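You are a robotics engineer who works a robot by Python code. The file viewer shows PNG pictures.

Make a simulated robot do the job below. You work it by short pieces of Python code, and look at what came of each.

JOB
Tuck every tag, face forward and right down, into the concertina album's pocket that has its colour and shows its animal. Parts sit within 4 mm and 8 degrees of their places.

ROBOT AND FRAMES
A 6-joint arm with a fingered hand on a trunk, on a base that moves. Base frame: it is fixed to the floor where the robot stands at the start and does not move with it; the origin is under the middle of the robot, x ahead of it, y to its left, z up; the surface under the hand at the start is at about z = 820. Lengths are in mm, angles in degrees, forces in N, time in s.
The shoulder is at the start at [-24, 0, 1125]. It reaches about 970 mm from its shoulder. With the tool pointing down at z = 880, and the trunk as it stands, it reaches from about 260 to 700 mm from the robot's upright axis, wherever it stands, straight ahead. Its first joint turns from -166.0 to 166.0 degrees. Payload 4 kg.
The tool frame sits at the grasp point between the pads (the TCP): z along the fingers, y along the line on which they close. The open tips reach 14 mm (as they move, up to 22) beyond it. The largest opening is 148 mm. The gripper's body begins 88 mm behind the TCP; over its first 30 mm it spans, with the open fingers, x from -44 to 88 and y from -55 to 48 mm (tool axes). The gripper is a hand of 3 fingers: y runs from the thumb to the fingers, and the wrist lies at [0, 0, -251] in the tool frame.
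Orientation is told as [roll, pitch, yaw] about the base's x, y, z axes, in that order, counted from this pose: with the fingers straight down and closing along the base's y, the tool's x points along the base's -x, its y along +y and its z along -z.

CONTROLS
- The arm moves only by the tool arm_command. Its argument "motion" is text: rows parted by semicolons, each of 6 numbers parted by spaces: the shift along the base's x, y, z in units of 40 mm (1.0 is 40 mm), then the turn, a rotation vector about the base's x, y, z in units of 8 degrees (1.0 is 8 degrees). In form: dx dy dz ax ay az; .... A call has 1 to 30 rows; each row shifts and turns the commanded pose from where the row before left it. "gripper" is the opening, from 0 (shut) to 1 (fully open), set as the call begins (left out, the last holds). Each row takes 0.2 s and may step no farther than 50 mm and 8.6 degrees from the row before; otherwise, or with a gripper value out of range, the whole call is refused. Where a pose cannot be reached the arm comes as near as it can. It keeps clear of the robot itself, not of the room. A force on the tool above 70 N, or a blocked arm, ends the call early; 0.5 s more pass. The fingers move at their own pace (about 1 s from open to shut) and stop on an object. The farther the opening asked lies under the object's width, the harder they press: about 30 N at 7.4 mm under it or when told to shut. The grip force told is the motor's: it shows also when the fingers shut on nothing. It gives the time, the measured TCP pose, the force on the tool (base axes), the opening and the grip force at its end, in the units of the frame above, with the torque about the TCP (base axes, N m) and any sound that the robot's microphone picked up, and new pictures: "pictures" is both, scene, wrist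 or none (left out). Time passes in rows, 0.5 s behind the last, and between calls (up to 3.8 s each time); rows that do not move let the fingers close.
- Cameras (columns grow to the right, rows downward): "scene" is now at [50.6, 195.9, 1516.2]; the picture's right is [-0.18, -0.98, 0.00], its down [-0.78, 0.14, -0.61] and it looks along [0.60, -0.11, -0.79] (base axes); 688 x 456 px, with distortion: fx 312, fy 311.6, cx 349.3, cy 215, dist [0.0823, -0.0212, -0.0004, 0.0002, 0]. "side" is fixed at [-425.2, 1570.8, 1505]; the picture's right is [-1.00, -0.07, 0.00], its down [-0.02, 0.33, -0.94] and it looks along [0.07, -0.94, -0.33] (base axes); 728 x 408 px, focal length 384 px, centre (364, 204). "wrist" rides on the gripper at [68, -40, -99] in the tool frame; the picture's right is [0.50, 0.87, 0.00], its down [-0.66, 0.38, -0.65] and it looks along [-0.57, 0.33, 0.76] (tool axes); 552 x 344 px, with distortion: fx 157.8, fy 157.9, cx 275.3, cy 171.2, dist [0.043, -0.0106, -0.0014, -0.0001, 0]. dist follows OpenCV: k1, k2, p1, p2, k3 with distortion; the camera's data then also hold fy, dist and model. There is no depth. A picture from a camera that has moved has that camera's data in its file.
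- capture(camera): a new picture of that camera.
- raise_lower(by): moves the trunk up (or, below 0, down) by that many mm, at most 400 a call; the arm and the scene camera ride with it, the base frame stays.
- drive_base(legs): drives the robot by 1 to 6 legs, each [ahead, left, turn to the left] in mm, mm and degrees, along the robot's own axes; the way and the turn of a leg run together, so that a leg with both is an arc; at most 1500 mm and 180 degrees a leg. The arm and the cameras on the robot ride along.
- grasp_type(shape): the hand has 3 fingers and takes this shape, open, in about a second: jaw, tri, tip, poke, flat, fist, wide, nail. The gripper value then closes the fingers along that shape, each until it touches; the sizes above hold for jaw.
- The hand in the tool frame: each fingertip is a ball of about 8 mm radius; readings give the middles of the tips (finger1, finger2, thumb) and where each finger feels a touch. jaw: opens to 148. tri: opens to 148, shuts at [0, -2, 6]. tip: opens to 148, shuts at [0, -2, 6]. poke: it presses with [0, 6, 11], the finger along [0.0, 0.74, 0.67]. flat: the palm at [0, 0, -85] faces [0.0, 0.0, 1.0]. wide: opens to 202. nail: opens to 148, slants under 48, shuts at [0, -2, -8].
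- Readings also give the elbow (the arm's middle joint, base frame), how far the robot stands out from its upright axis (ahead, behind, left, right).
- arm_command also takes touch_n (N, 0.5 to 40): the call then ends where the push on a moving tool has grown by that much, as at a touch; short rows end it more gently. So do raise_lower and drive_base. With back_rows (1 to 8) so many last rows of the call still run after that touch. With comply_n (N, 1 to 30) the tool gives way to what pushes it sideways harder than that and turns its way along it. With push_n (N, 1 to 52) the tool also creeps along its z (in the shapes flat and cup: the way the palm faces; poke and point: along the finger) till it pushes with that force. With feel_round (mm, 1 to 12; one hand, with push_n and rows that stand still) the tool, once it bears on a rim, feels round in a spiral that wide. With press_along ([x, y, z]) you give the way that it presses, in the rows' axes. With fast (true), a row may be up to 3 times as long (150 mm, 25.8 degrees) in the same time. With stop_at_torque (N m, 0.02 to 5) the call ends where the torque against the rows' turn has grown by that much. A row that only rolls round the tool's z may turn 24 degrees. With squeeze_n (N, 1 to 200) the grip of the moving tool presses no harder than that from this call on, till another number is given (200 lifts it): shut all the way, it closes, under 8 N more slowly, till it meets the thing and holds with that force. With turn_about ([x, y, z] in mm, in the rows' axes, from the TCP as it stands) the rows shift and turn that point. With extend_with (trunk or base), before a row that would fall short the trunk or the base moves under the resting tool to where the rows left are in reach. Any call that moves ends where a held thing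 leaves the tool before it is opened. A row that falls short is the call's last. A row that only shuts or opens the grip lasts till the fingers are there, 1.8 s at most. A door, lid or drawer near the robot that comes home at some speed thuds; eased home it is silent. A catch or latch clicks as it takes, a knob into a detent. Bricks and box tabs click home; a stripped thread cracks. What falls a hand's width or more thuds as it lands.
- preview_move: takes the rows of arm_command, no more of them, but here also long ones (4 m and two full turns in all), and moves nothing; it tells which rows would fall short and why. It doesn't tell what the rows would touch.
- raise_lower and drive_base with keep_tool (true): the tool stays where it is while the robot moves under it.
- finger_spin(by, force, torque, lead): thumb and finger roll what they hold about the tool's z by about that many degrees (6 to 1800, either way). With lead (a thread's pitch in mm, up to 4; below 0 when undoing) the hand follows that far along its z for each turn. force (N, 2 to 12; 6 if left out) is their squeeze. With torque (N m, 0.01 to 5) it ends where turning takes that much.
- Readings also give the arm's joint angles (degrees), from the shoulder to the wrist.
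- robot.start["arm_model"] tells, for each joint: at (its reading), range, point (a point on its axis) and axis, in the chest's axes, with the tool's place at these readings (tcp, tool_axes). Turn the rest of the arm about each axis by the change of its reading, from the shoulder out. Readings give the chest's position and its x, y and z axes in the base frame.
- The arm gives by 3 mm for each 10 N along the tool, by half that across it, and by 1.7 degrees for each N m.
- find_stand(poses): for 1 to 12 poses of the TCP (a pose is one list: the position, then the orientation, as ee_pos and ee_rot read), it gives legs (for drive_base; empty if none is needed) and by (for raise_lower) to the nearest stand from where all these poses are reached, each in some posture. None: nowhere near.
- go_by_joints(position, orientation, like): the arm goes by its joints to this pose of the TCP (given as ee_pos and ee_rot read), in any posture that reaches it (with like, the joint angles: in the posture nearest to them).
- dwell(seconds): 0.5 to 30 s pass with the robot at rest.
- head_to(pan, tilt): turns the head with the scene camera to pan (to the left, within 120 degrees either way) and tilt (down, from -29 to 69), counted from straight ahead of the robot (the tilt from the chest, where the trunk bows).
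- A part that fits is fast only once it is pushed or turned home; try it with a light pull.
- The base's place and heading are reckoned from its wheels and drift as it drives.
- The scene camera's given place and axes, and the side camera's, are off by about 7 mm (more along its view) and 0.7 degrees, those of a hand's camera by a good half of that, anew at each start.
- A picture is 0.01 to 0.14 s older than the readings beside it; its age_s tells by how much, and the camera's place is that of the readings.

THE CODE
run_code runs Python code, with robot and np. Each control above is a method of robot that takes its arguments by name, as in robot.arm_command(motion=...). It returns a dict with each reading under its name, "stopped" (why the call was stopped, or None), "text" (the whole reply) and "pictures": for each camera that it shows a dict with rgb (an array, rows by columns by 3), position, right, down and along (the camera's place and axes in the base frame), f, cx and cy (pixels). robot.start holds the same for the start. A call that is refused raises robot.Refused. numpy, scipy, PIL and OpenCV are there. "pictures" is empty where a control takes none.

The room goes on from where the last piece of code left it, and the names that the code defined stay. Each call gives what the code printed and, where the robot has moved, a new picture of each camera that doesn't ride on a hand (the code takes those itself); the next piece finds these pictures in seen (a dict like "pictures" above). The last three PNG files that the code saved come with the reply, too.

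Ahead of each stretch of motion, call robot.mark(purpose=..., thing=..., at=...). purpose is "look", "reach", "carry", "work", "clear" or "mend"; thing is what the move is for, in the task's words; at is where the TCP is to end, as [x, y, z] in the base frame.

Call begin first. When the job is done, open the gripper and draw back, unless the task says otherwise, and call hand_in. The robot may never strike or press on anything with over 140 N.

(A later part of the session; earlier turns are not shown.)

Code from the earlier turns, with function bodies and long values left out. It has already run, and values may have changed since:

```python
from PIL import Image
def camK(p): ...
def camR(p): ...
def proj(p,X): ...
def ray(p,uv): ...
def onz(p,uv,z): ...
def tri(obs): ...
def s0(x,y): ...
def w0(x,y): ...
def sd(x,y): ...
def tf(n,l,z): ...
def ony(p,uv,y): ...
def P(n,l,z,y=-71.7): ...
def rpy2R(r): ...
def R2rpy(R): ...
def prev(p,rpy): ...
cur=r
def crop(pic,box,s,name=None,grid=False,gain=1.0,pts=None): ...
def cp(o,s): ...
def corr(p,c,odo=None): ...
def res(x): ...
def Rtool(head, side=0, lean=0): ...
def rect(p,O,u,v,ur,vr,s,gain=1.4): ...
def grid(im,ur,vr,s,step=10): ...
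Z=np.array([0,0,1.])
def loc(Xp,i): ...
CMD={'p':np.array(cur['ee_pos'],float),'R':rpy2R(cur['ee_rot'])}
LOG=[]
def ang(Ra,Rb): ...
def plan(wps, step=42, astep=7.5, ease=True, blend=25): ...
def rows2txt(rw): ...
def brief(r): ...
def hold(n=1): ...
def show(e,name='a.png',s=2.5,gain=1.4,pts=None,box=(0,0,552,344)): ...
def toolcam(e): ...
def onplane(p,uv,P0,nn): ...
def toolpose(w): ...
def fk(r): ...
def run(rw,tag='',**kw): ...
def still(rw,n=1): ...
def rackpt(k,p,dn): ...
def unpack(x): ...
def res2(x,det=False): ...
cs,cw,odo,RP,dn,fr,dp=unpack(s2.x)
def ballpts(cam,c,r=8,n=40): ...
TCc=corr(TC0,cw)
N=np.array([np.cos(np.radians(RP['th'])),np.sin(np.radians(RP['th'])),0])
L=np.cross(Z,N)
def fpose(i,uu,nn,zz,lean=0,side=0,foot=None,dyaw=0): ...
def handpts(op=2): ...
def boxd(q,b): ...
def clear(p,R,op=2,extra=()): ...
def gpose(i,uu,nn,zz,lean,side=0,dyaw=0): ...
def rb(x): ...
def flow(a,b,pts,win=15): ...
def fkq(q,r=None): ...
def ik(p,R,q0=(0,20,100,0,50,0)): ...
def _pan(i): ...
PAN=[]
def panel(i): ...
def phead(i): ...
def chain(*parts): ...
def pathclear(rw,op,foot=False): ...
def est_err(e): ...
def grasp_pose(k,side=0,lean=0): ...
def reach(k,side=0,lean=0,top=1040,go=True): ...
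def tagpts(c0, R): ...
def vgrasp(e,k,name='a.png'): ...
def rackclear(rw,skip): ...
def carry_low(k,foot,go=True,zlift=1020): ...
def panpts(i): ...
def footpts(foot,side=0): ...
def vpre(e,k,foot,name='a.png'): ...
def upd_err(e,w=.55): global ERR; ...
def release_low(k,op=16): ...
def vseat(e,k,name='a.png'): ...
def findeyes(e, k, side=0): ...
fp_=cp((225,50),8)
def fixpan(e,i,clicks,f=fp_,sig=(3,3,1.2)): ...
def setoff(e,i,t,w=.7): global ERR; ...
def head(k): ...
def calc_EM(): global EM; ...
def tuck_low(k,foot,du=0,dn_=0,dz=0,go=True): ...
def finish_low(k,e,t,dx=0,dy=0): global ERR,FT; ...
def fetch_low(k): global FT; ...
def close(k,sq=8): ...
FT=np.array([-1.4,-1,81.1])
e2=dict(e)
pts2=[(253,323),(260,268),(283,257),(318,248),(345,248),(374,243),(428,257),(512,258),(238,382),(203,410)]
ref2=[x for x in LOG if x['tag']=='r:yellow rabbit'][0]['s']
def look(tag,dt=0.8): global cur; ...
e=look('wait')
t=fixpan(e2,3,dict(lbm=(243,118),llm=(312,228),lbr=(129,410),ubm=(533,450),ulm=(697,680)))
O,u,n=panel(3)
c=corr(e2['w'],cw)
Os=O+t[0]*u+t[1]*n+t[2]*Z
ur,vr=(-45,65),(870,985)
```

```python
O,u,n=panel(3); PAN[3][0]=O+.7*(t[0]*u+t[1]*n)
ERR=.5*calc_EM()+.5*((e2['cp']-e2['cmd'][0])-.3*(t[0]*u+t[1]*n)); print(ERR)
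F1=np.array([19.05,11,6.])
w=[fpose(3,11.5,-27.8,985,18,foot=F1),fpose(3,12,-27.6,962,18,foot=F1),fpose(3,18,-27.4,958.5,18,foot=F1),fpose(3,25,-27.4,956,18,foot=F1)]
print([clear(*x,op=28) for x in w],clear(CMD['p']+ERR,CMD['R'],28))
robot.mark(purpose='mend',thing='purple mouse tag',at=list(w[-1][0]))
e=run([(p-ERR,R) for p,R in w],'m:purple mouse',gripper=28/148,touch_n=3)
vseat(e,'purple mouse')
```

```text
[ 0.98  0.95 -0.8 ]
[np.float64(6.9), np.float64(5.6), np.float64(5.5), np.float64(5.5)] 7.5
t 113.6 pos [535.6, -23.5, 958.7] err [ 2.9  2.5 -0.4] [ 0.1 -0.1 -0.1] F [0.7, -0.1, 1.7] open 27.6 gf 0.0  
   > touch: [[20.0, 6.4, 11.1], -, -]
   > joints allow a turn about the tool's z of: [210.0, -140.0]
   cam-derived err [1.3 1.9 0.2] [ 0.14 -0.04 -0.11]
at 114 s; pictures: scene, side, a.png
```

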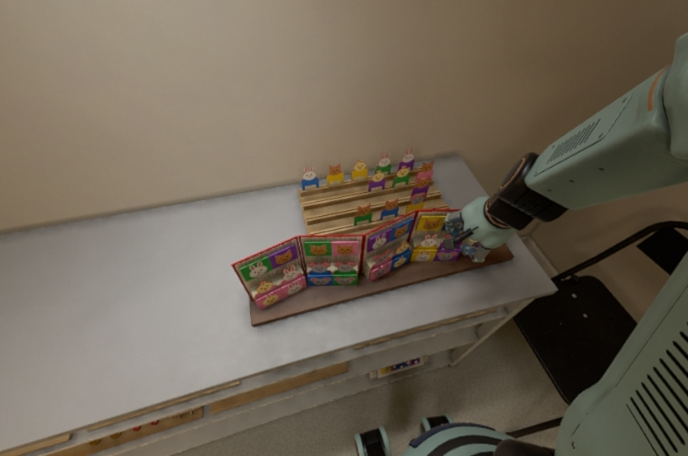

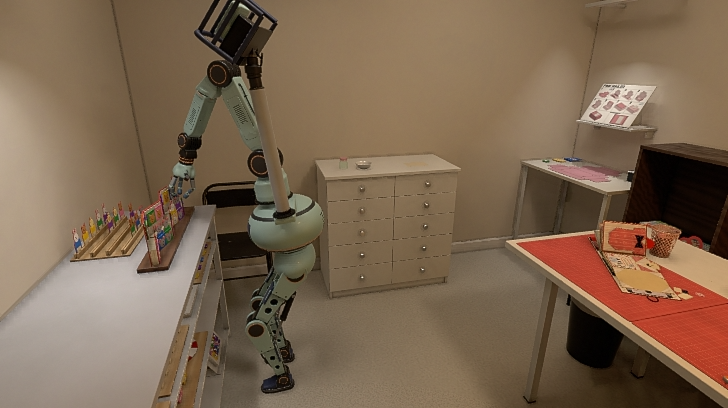

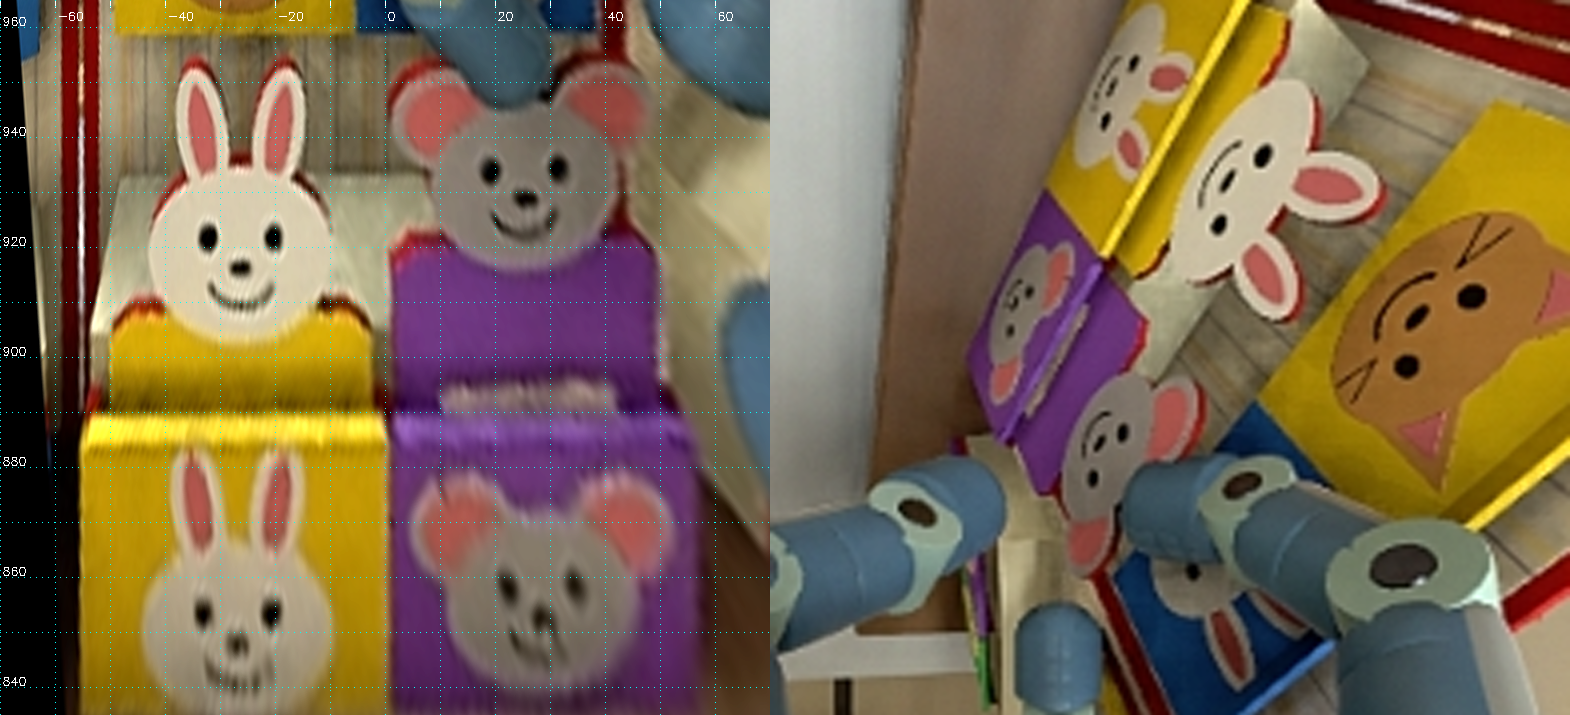

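```python
p0,R_=CMD['p'].copy(),CMD['R'].copy()
robot.mark(purpose='mend',thing='purple mouse tag',at=list(p0+14*Z))
e=run([(p0+5*Z,R_),(p0+14*Z-2*n,R_)],'m2:purple mouse')
vseat(e,'purple mouse')
```

```text
t 114.5 pos [531.5, -27.3, 972.0] err [ 0.8 -1.1 -1.1] [ 0.1  0.1 -0.2] F [-0.3, 0.0, 0.8] open 27.3 gf 0.0  
   > joints allow a turn about the tool's z of: [200.0, -140.0]
   cam-derived err [1.5 0.4 0. ] [ 0.16 -0.05 -0.26]
at 114 s; pictures: scene, side, a.png
```

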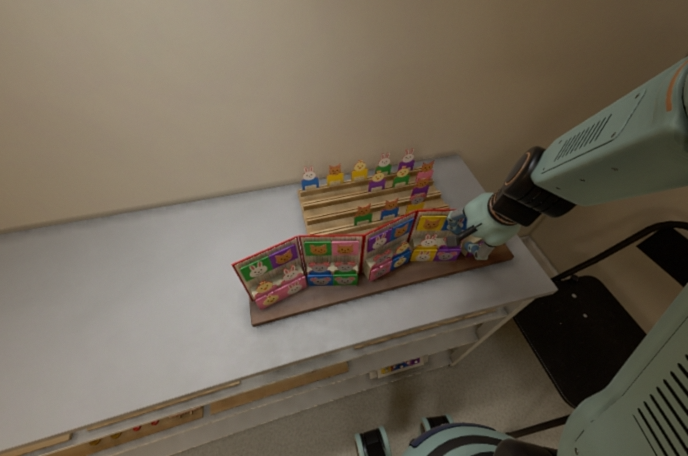

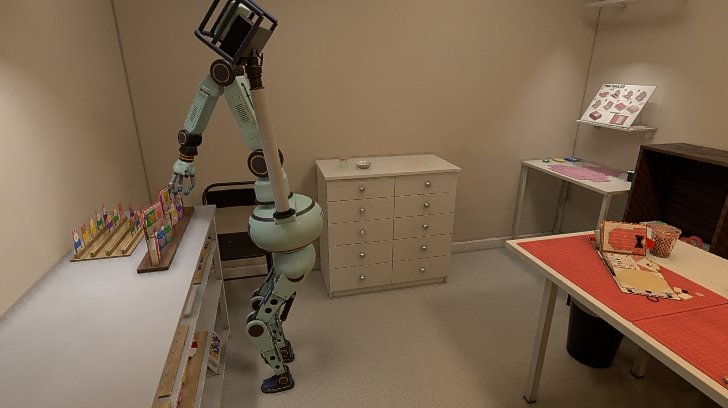

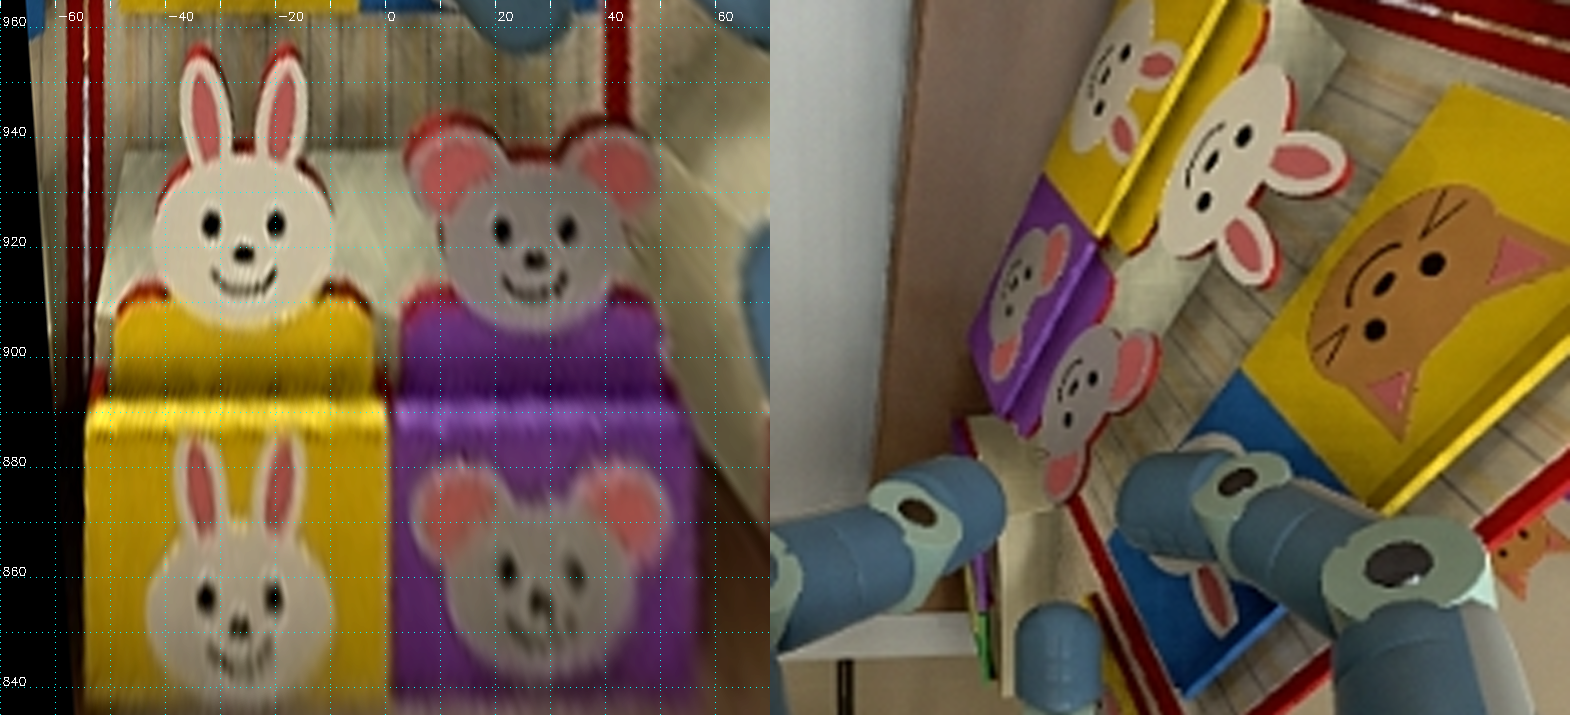

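```python
O,u,n=panel(4); PAN[4][0]=O+1*u+1*n
ERR=calc_EM().copy()
rw=reach('purple chick',go=False); print(clear(CMD['p']+ERR,CMD['R'],32))
assert pathclear(rw,32)>2
e=fetch_low('purple chick')
```

```text
purple chick rows 15 clear 8.2
5.4
purple chick rows 15 clear 8.2
t 117.8 pos [756.7, 158.6, 908.6] err [ 1.1  1.1 -0.7] [ 0.2  0.1 -0.3] F [-0.1, 1.0, -0.4] open 31.1 gf 0.0  
   > joints allow a turn about the tool's z of: [170.0, -160.0]
   cam-derived err [-0.1  0.5 -0.5] [ 0.21 -0.08 -0.42]
purple chick offset l,n 1.0 1.4 score 0.66 head in tool [ 1.   -0.68  8.07]
t 119.3 pos [755.5, 157.2, 910.4] err [-0.1 -0.3  1.1] [ 0.2 -0.  -0.3] F [-0.1, -0.2, 0.2] open 1.7 gf 8.3  
   > mean force: [-0.01, 0.11, 0.15]
   > touch: [[4.7, -0.2, 5.9], [-5.2, 0.1, 6.2], [0.0, -2.7, 5.7]]
   > joints allow a turn about the tool's z of: [170.0, -160.0]
   cam-derived err [0.1 0.4 0.1] [ 0.22 -0.13 -0.42]
[[7.5, 4.8, 5.9], [-6.3, 4.7, 6.3], [0.1, -8.5, 6.1]]
purple chick rows 17 clear 14.1 rack 21.3
t 123.3 pos [551.3, -99.3, 989.1] err [-0.5 -0.1 -1.1] [0.1 0.3 0. ] F [0.0, 0.9, 0.2] open 0.9 gf 8.3  
   > touch: [-, -, [0.7, -3.7, 5.9]]
   > joints allow a turn about the tool's z of: [240.0, -100.0]
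   cam-derived err [-0.4  0.6  0.5] [0.2  0.42 0.03]
at 123 s; pictures: scene, side, c.png, a.png
```

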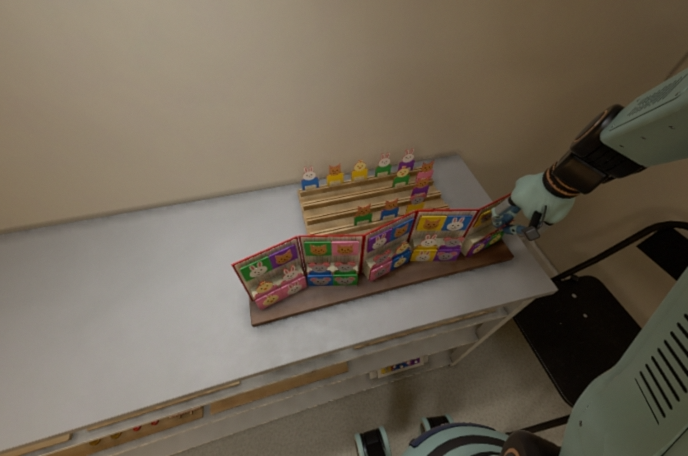

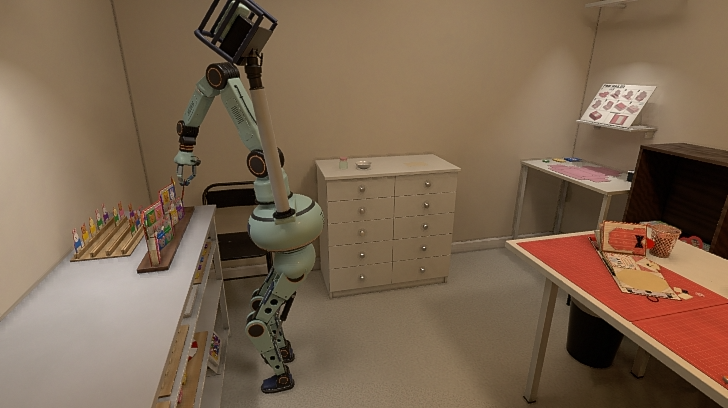

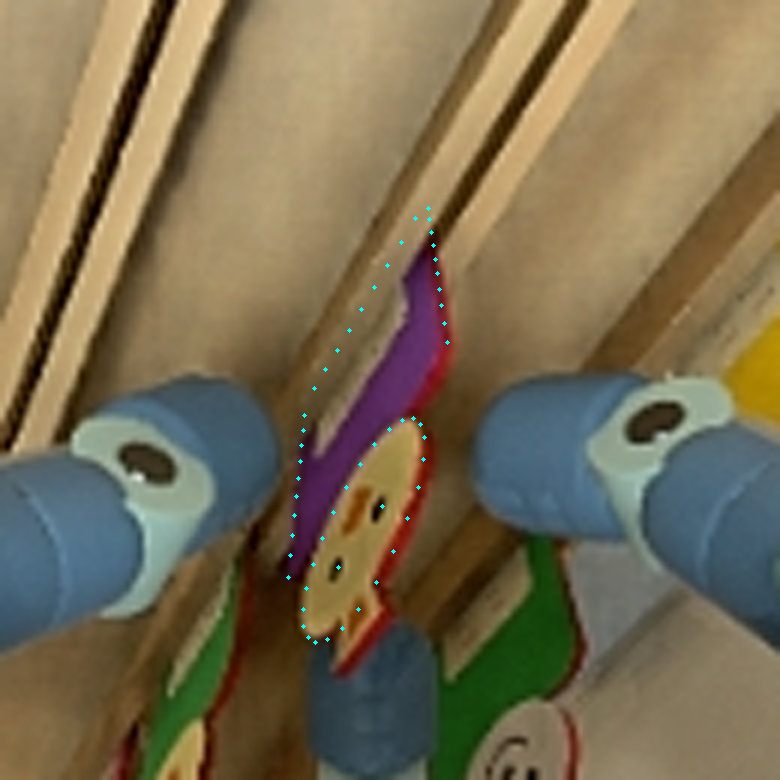

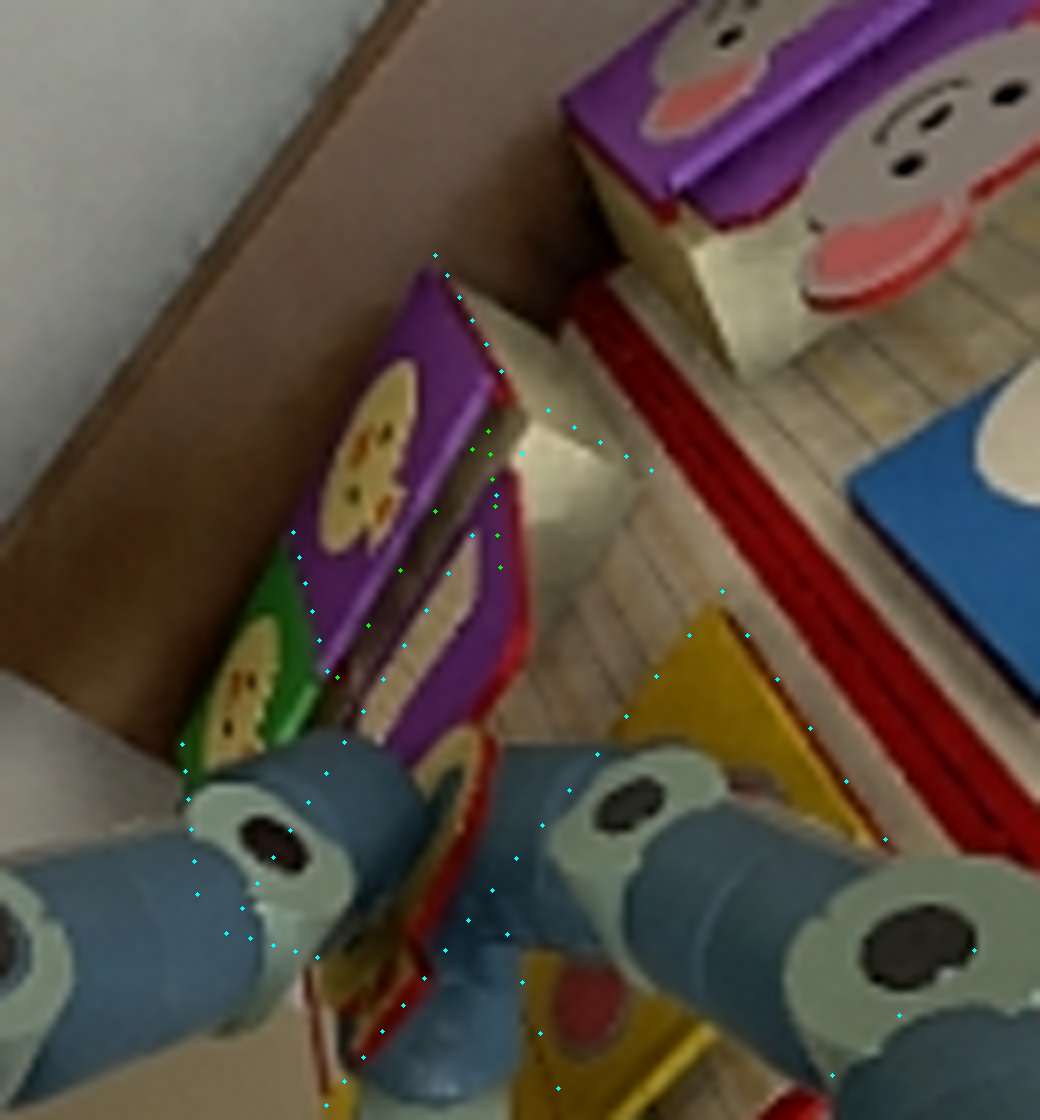

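```python
def foot_y(clicks,foot):
    q=onplane(TCc,[fp_(*c) for c in clicks],[0,0,foot[2]],Z); print('foot edge',q.round(1).tolist()); return q[:,1].mean()+1
fy=foot_y([(492,482),(430,585),(365,695)],FT)
print('edge',onplane(TCc,[fp_(514,635)],[0,0,FT[2]-61],Z),onplane(TCc,[fp_(502,478)],[0,0,FT[2]-5],Z))
t=fixpan(e,4,dict(tfl=(533,424),tbl=(640,482),ubl=(712,604),lbl=(427,268),lll=(489,380),lbm=(283,547),llm=(322,685)))
print(FT)
```

```text
foot edge [[18.7, 2.9, 82.1], [1.3, 3.0, 82.1], [-19.5, 3.4, 82.1]]
edge [[23.9  -1.29 21.07]] [[21.24  2.63 77.07]]
panel shift u,n,z [ 1.98 -0.76  0.66] res {'tfl': [0.4, 0.0], 'tbl': [0.2, 0.0], 'ubl': [-0.3, 0.1], 'lbl': [-0.2, -0.0], 'lll': [0.0, 0.4], 'lbm': [0.4, -0.9], 'llm': [-0.5, -0.6]}
[ 1.1  -1.   82.07]
at 123 s; pictures: none, as the robot has not moved
```

```python
e=finish_low('purple chick',e,t,dx=-1.2,dy=5.1)
```

```text
page moved 1.6 -0.7 ERR [ 0.25  1.34 -0.45]
clear 6.4 3.7
t 125.3 pos [564.5, -91.9, 964.2] err [ 0.3  0.7 -1.7] [0.2 0.4 0.2] F [-0.3, -0.7, 0.3] open 0.8 gf 7.8  
   > touch: [-, [-3.1, 1.7, 4.6], [0.8, -3.4, 6.7]]
   > joints allow a turn about the tool's z of: [250.0, -80.0]
   cam-derived err [0.3 1.6 0.1] [0.2  0.4  0.09]
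grip now [-27.25 -35.8  957.72] [-27.99 -35.36 959.55]
t 126.4 pos [565.2, -91.7, 1010.6] err [1.9 1.4 0.7] [0.3 0.3 0.2] F [-0.8, -0.2, -0.2] open 15.0 gf 0.0  
   > joints allow a turn about the tool's z of: [250.0, -90.0]
   cam-derived err [0.1 2.3 0.3] [0.15 0.2  0.19]
at 126 s; pictures: scene, side, b.png, a.png
```

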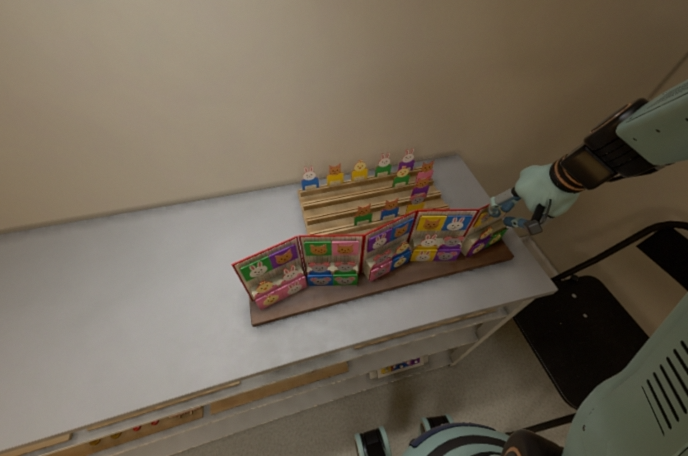

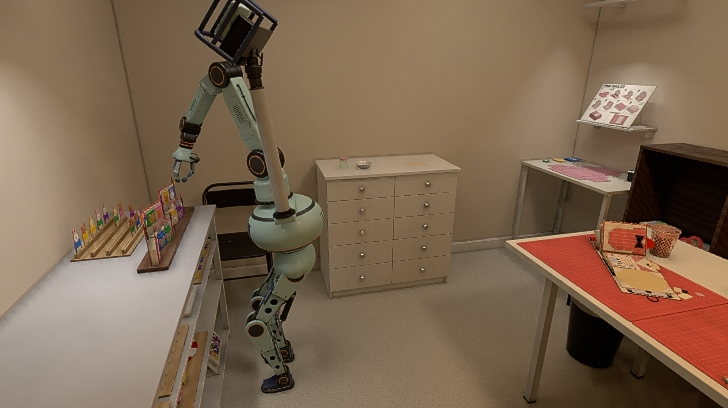

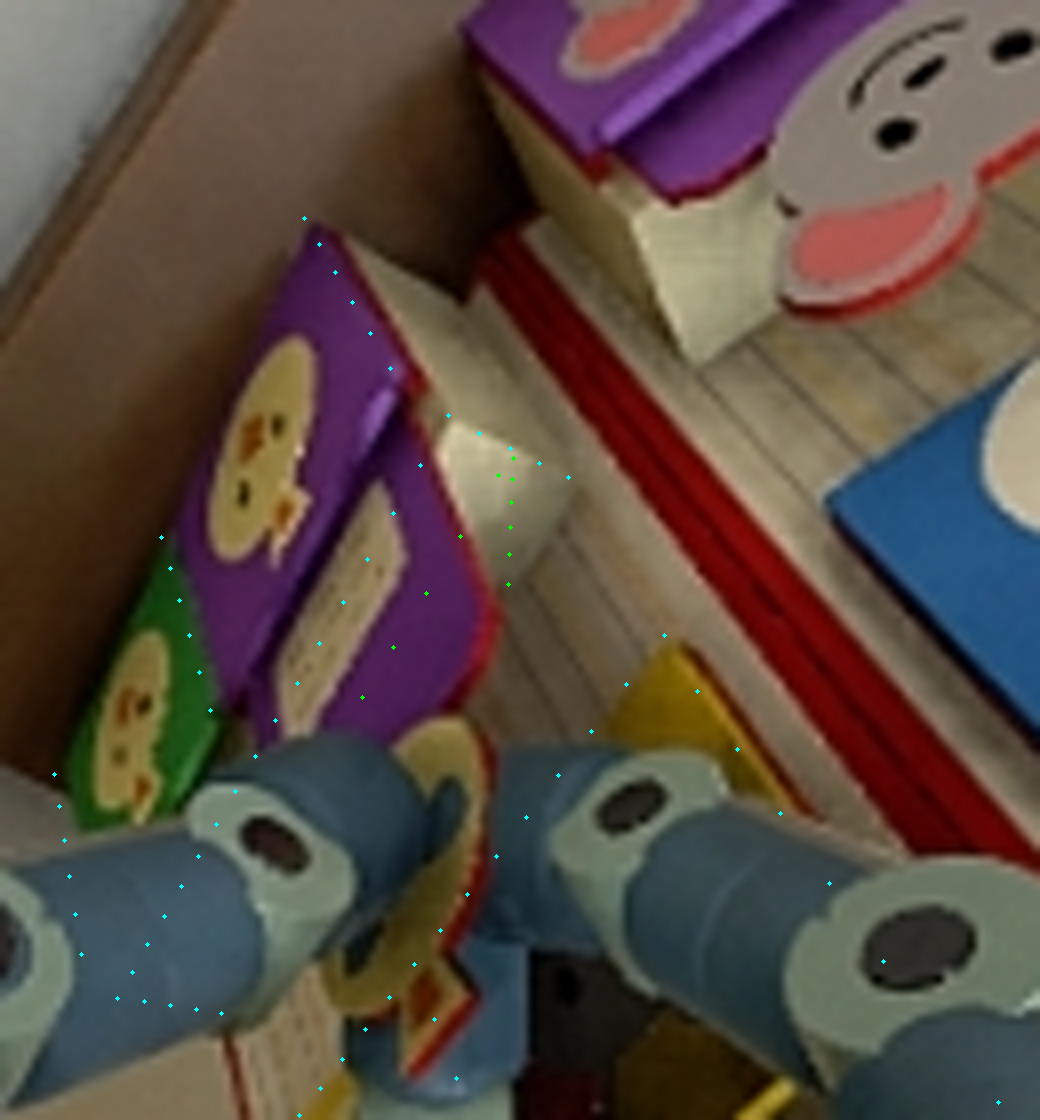

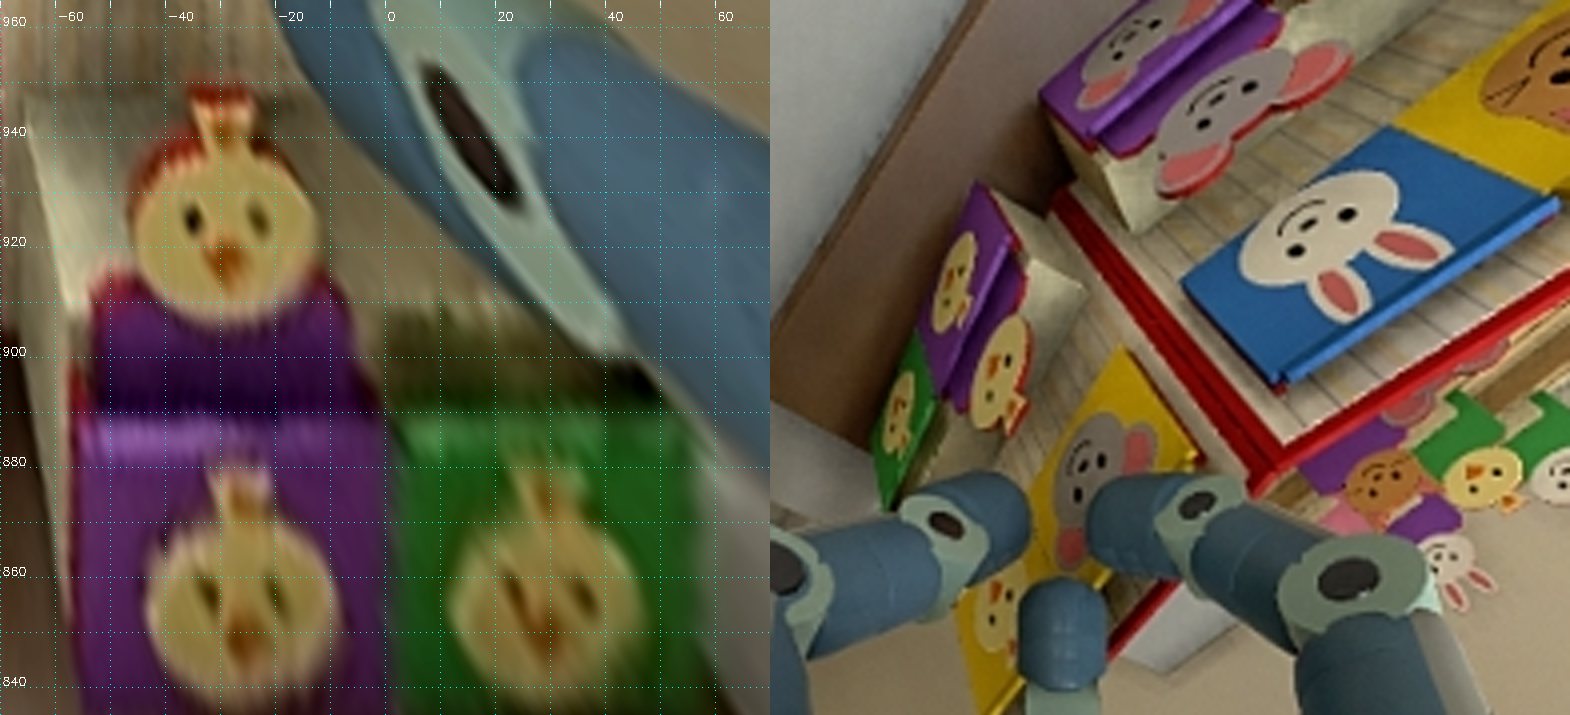

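```python
def head(k):
    h=rackpt(k,RP,dn*0); return h+(0.3+(90-h@L)*.0045)*N+2.0*L
e=fetch_low('green chick')
```

```text
green chick rows 14 clear 6.9
t 129.7 pos [780.5, 89.8, 908.8] err [ 0.8  0.6 -0.3] [0.  0.  0.1] F [0.0, -0.8, 0.2] open 32.0 gf 0.1  
   > joints allow a turn about the tool's z of: [180.0, -160.0]
   cam-derived err [0.6 1.9 0.8] [ 0.04 -0.01  0.16]
green chick offset l,n 2.1 0.4 score 0.7 head in tool [ 1.94 -2.01  8.46]
t 131.4 pos [780.8, 90.0, 908.6] err [ 1.1  0.8 -0.5] [0.  0.  0.1] F [0.1, -0.7, -0.2] open 1.0 gf 8.3  
   > mean force: [-0.04, 0.13, -0.04]
   > touch: [[3.4, 1.5, 5.7], [-4.2, 0.3, 6.0], [0.1, -3.1, 6.1]]
   > joints allow a turn about the tool's z of: [180.0, -160.0]
   cam-derived err [0.9 2.2 0.6] [ 0.04 -0.01  0.16]
[[6.1, 5.1, 6.3], [-7.6, 4.6, 6.6], [0.4, -9.8, 5.7]]
green chick rows 17 clear 14.2 rack 21.3
t 135.3 pos [582.9, -148.6, 990.3] err [ 0.2 -0.  -0.1] [ 0.   0.1 -0.2] F [0.0, 0.2, -0.3] open 0.0 gf 7.8  
   > touch: [[4.7, 0.0, 6.1], [-3.8, -0.3, 5.7], [0.0, -4.4, 5.8]]
   > joints allow a turn about the tool's z of: [240.0, -100.0]
   cam-derived err [ 0.6 -0.9  0. ] [ 0.03  0.12 -0.38]
at 135 s; pictures: scene, side, c.png, a.png
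```

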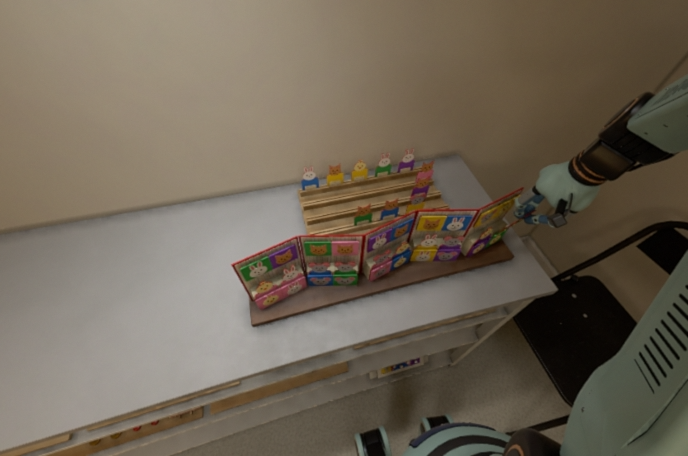

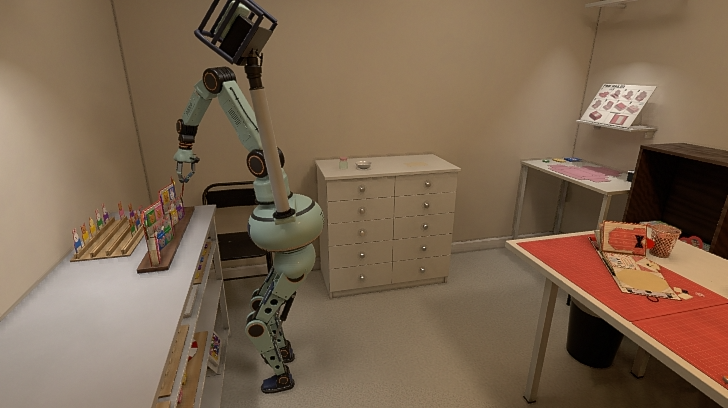

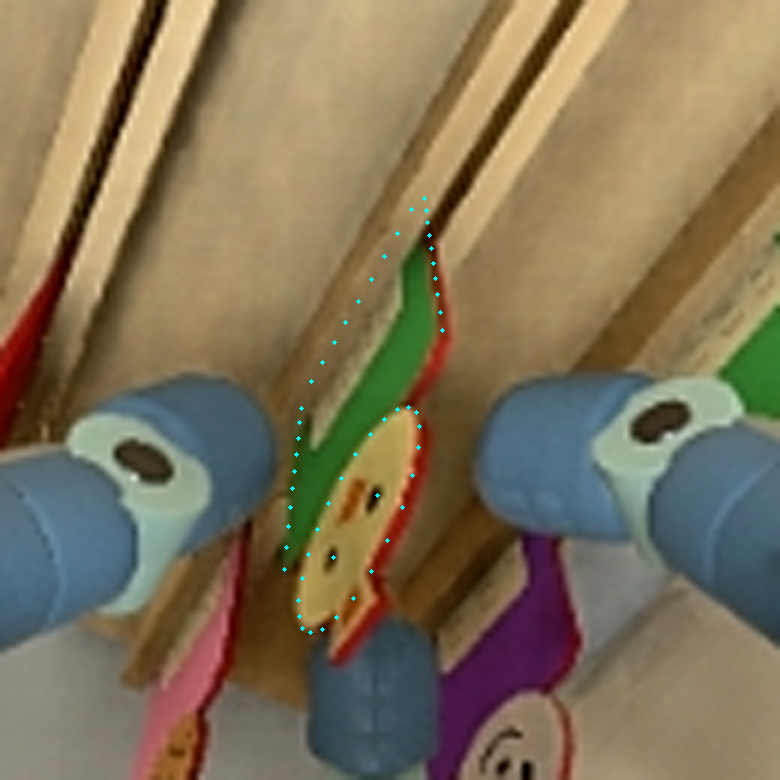

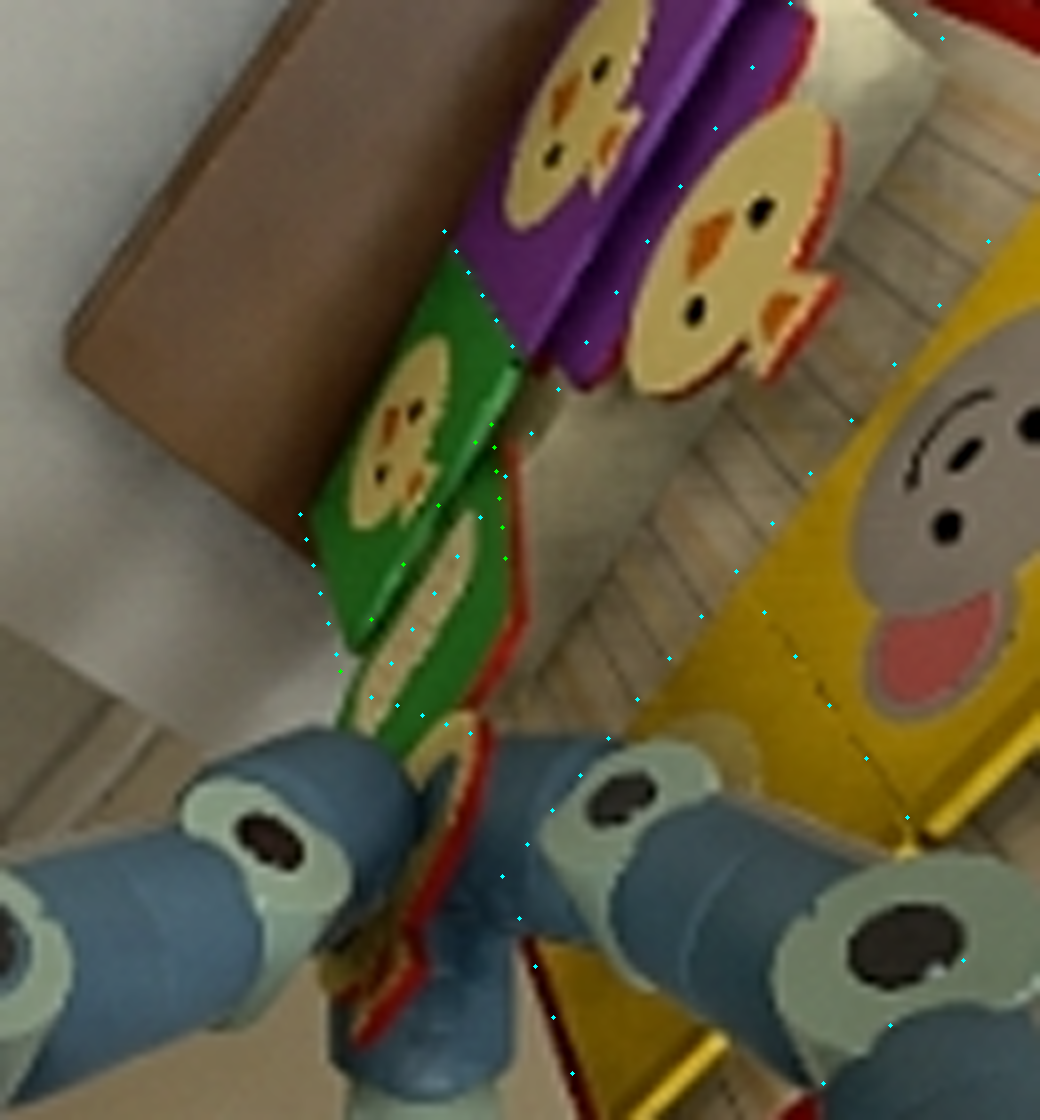

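```python
fy=foot_y([(492,455),(430,555),(362,665)],FT)
print('edge',onplane(TCc,[fp_(513,615)],[0,0,FT[2]-61],Z),FT)
t=fixpan(e,4,dict(lbm=(455,245),llm=(528,361),lbr=(312,517),llr=(355,655),ubm=(743,585),ulm=(920,838),tbl=(945,70)))
e=finish_low('green chick',e,t,dx=-.4,dy=fy-FT[1])
```

```text
foot edge [[21.7, 1.0, 82.5], [5.1, 0.8, 82.5], [-15.4, 0.5, 82.5]]
edge [[25.51 -2.45 21.46]] [ 2.04 -1.   82.46]
panel shift u,n,z [ 1.21  3.41 -0.63] res {'lbm': [0.1, 0.1], 'llm': [-0.5, 0.2], 'lbr': [0.2, 0.6], 'llr': [-0.7, 1.1], 'ubm': [0.5, 0.1], 'ulm': [-0.5, -1.1], 'tbl': [0.8, -0.9]}
page moved 0.5 2.4 ERR [-0.36 -0.11  0.08]
clear 6.4 3.7
t 137.1 pos [597.4, -137.2, 964.5] err [-0.6  1.4 -1.3] [ 0.   0.1 -0.3] F [-0.7, 0.1, -0.5] open 0.0 gf 7.4  
   > touch: [[3.9, 0.7, 5.6], [-4.1, 0.8, 4.8], [-0.4, -4.1, 7.9]]
   > joints allow a turn about the tool's z of: [250.0, -80.0]
   cam-derived err [-0.4  1.5 -0.2] [ 0.01  0.12 -0.25]
grip now [ 26.4  -34.91 958.02] [ 26.37 -34.69 959.09]
t 138.4 pos [599.0, -136.8, 1008.2] err [ 1.8  2.3 -1.6] [ 0.1  0.1 -0.2] F [0.4, -0.1, -0.3] open 14.0 gf 0.0  
   > joints allow a turn about the tool's z of: [250.0, -90.0]
   cam-derived err [ 0.9  1.5 -0.1] [ 0.07  0.04 -0.25]
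at 138 s; pictures: scene, side, b.png, a.png
```

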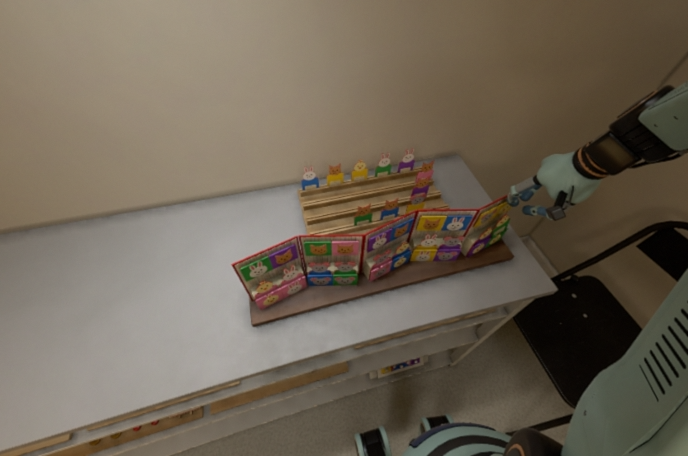

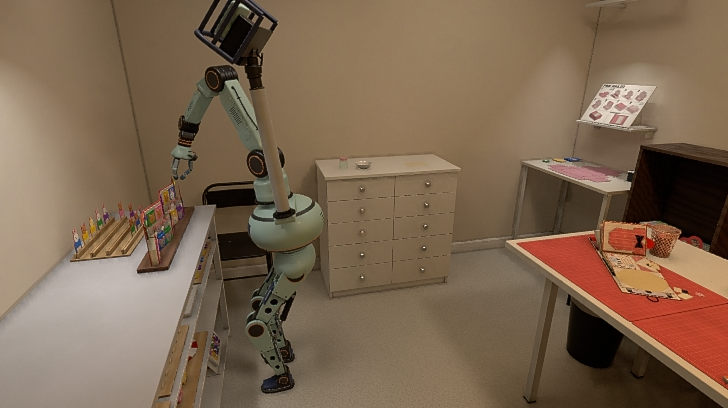

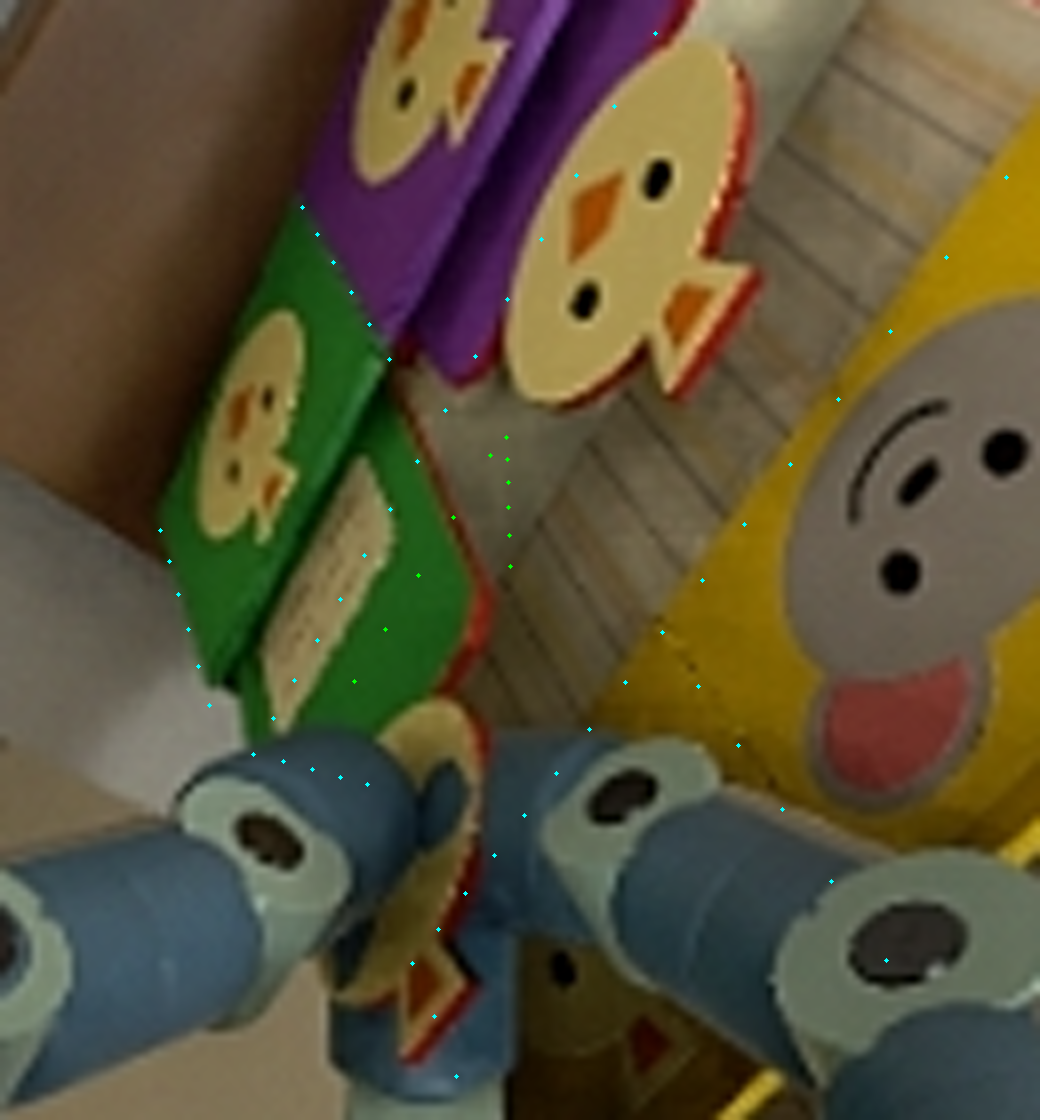

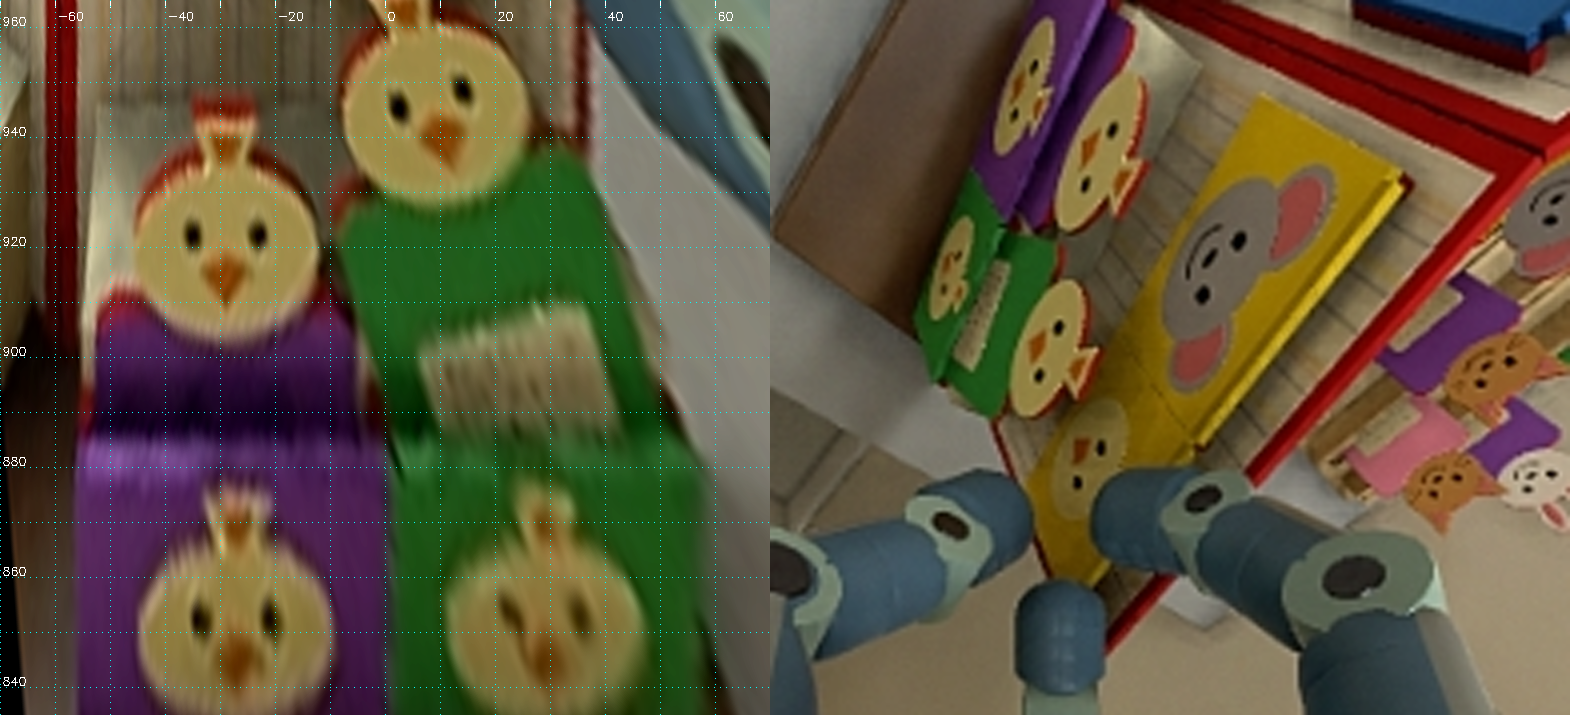

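```python
crop(e['w'],(225,50,355,190),8,'b.png',gain=1.4,pts=proj(corr(e['w'],cw),panpts(4)))
O,u,n=panel(4); c=corr(e['w'],cw)
ur,vr=(-45,65),(870,985)
Image.fromarray(np.hstack([grid(rect(c,O+nn*n,u,Z,ur,vr,7),ur,vr,7) for nn in (-27,-29)])).save('a.png')
```

```text
at 138 s; pictures: b.png, a.png
```

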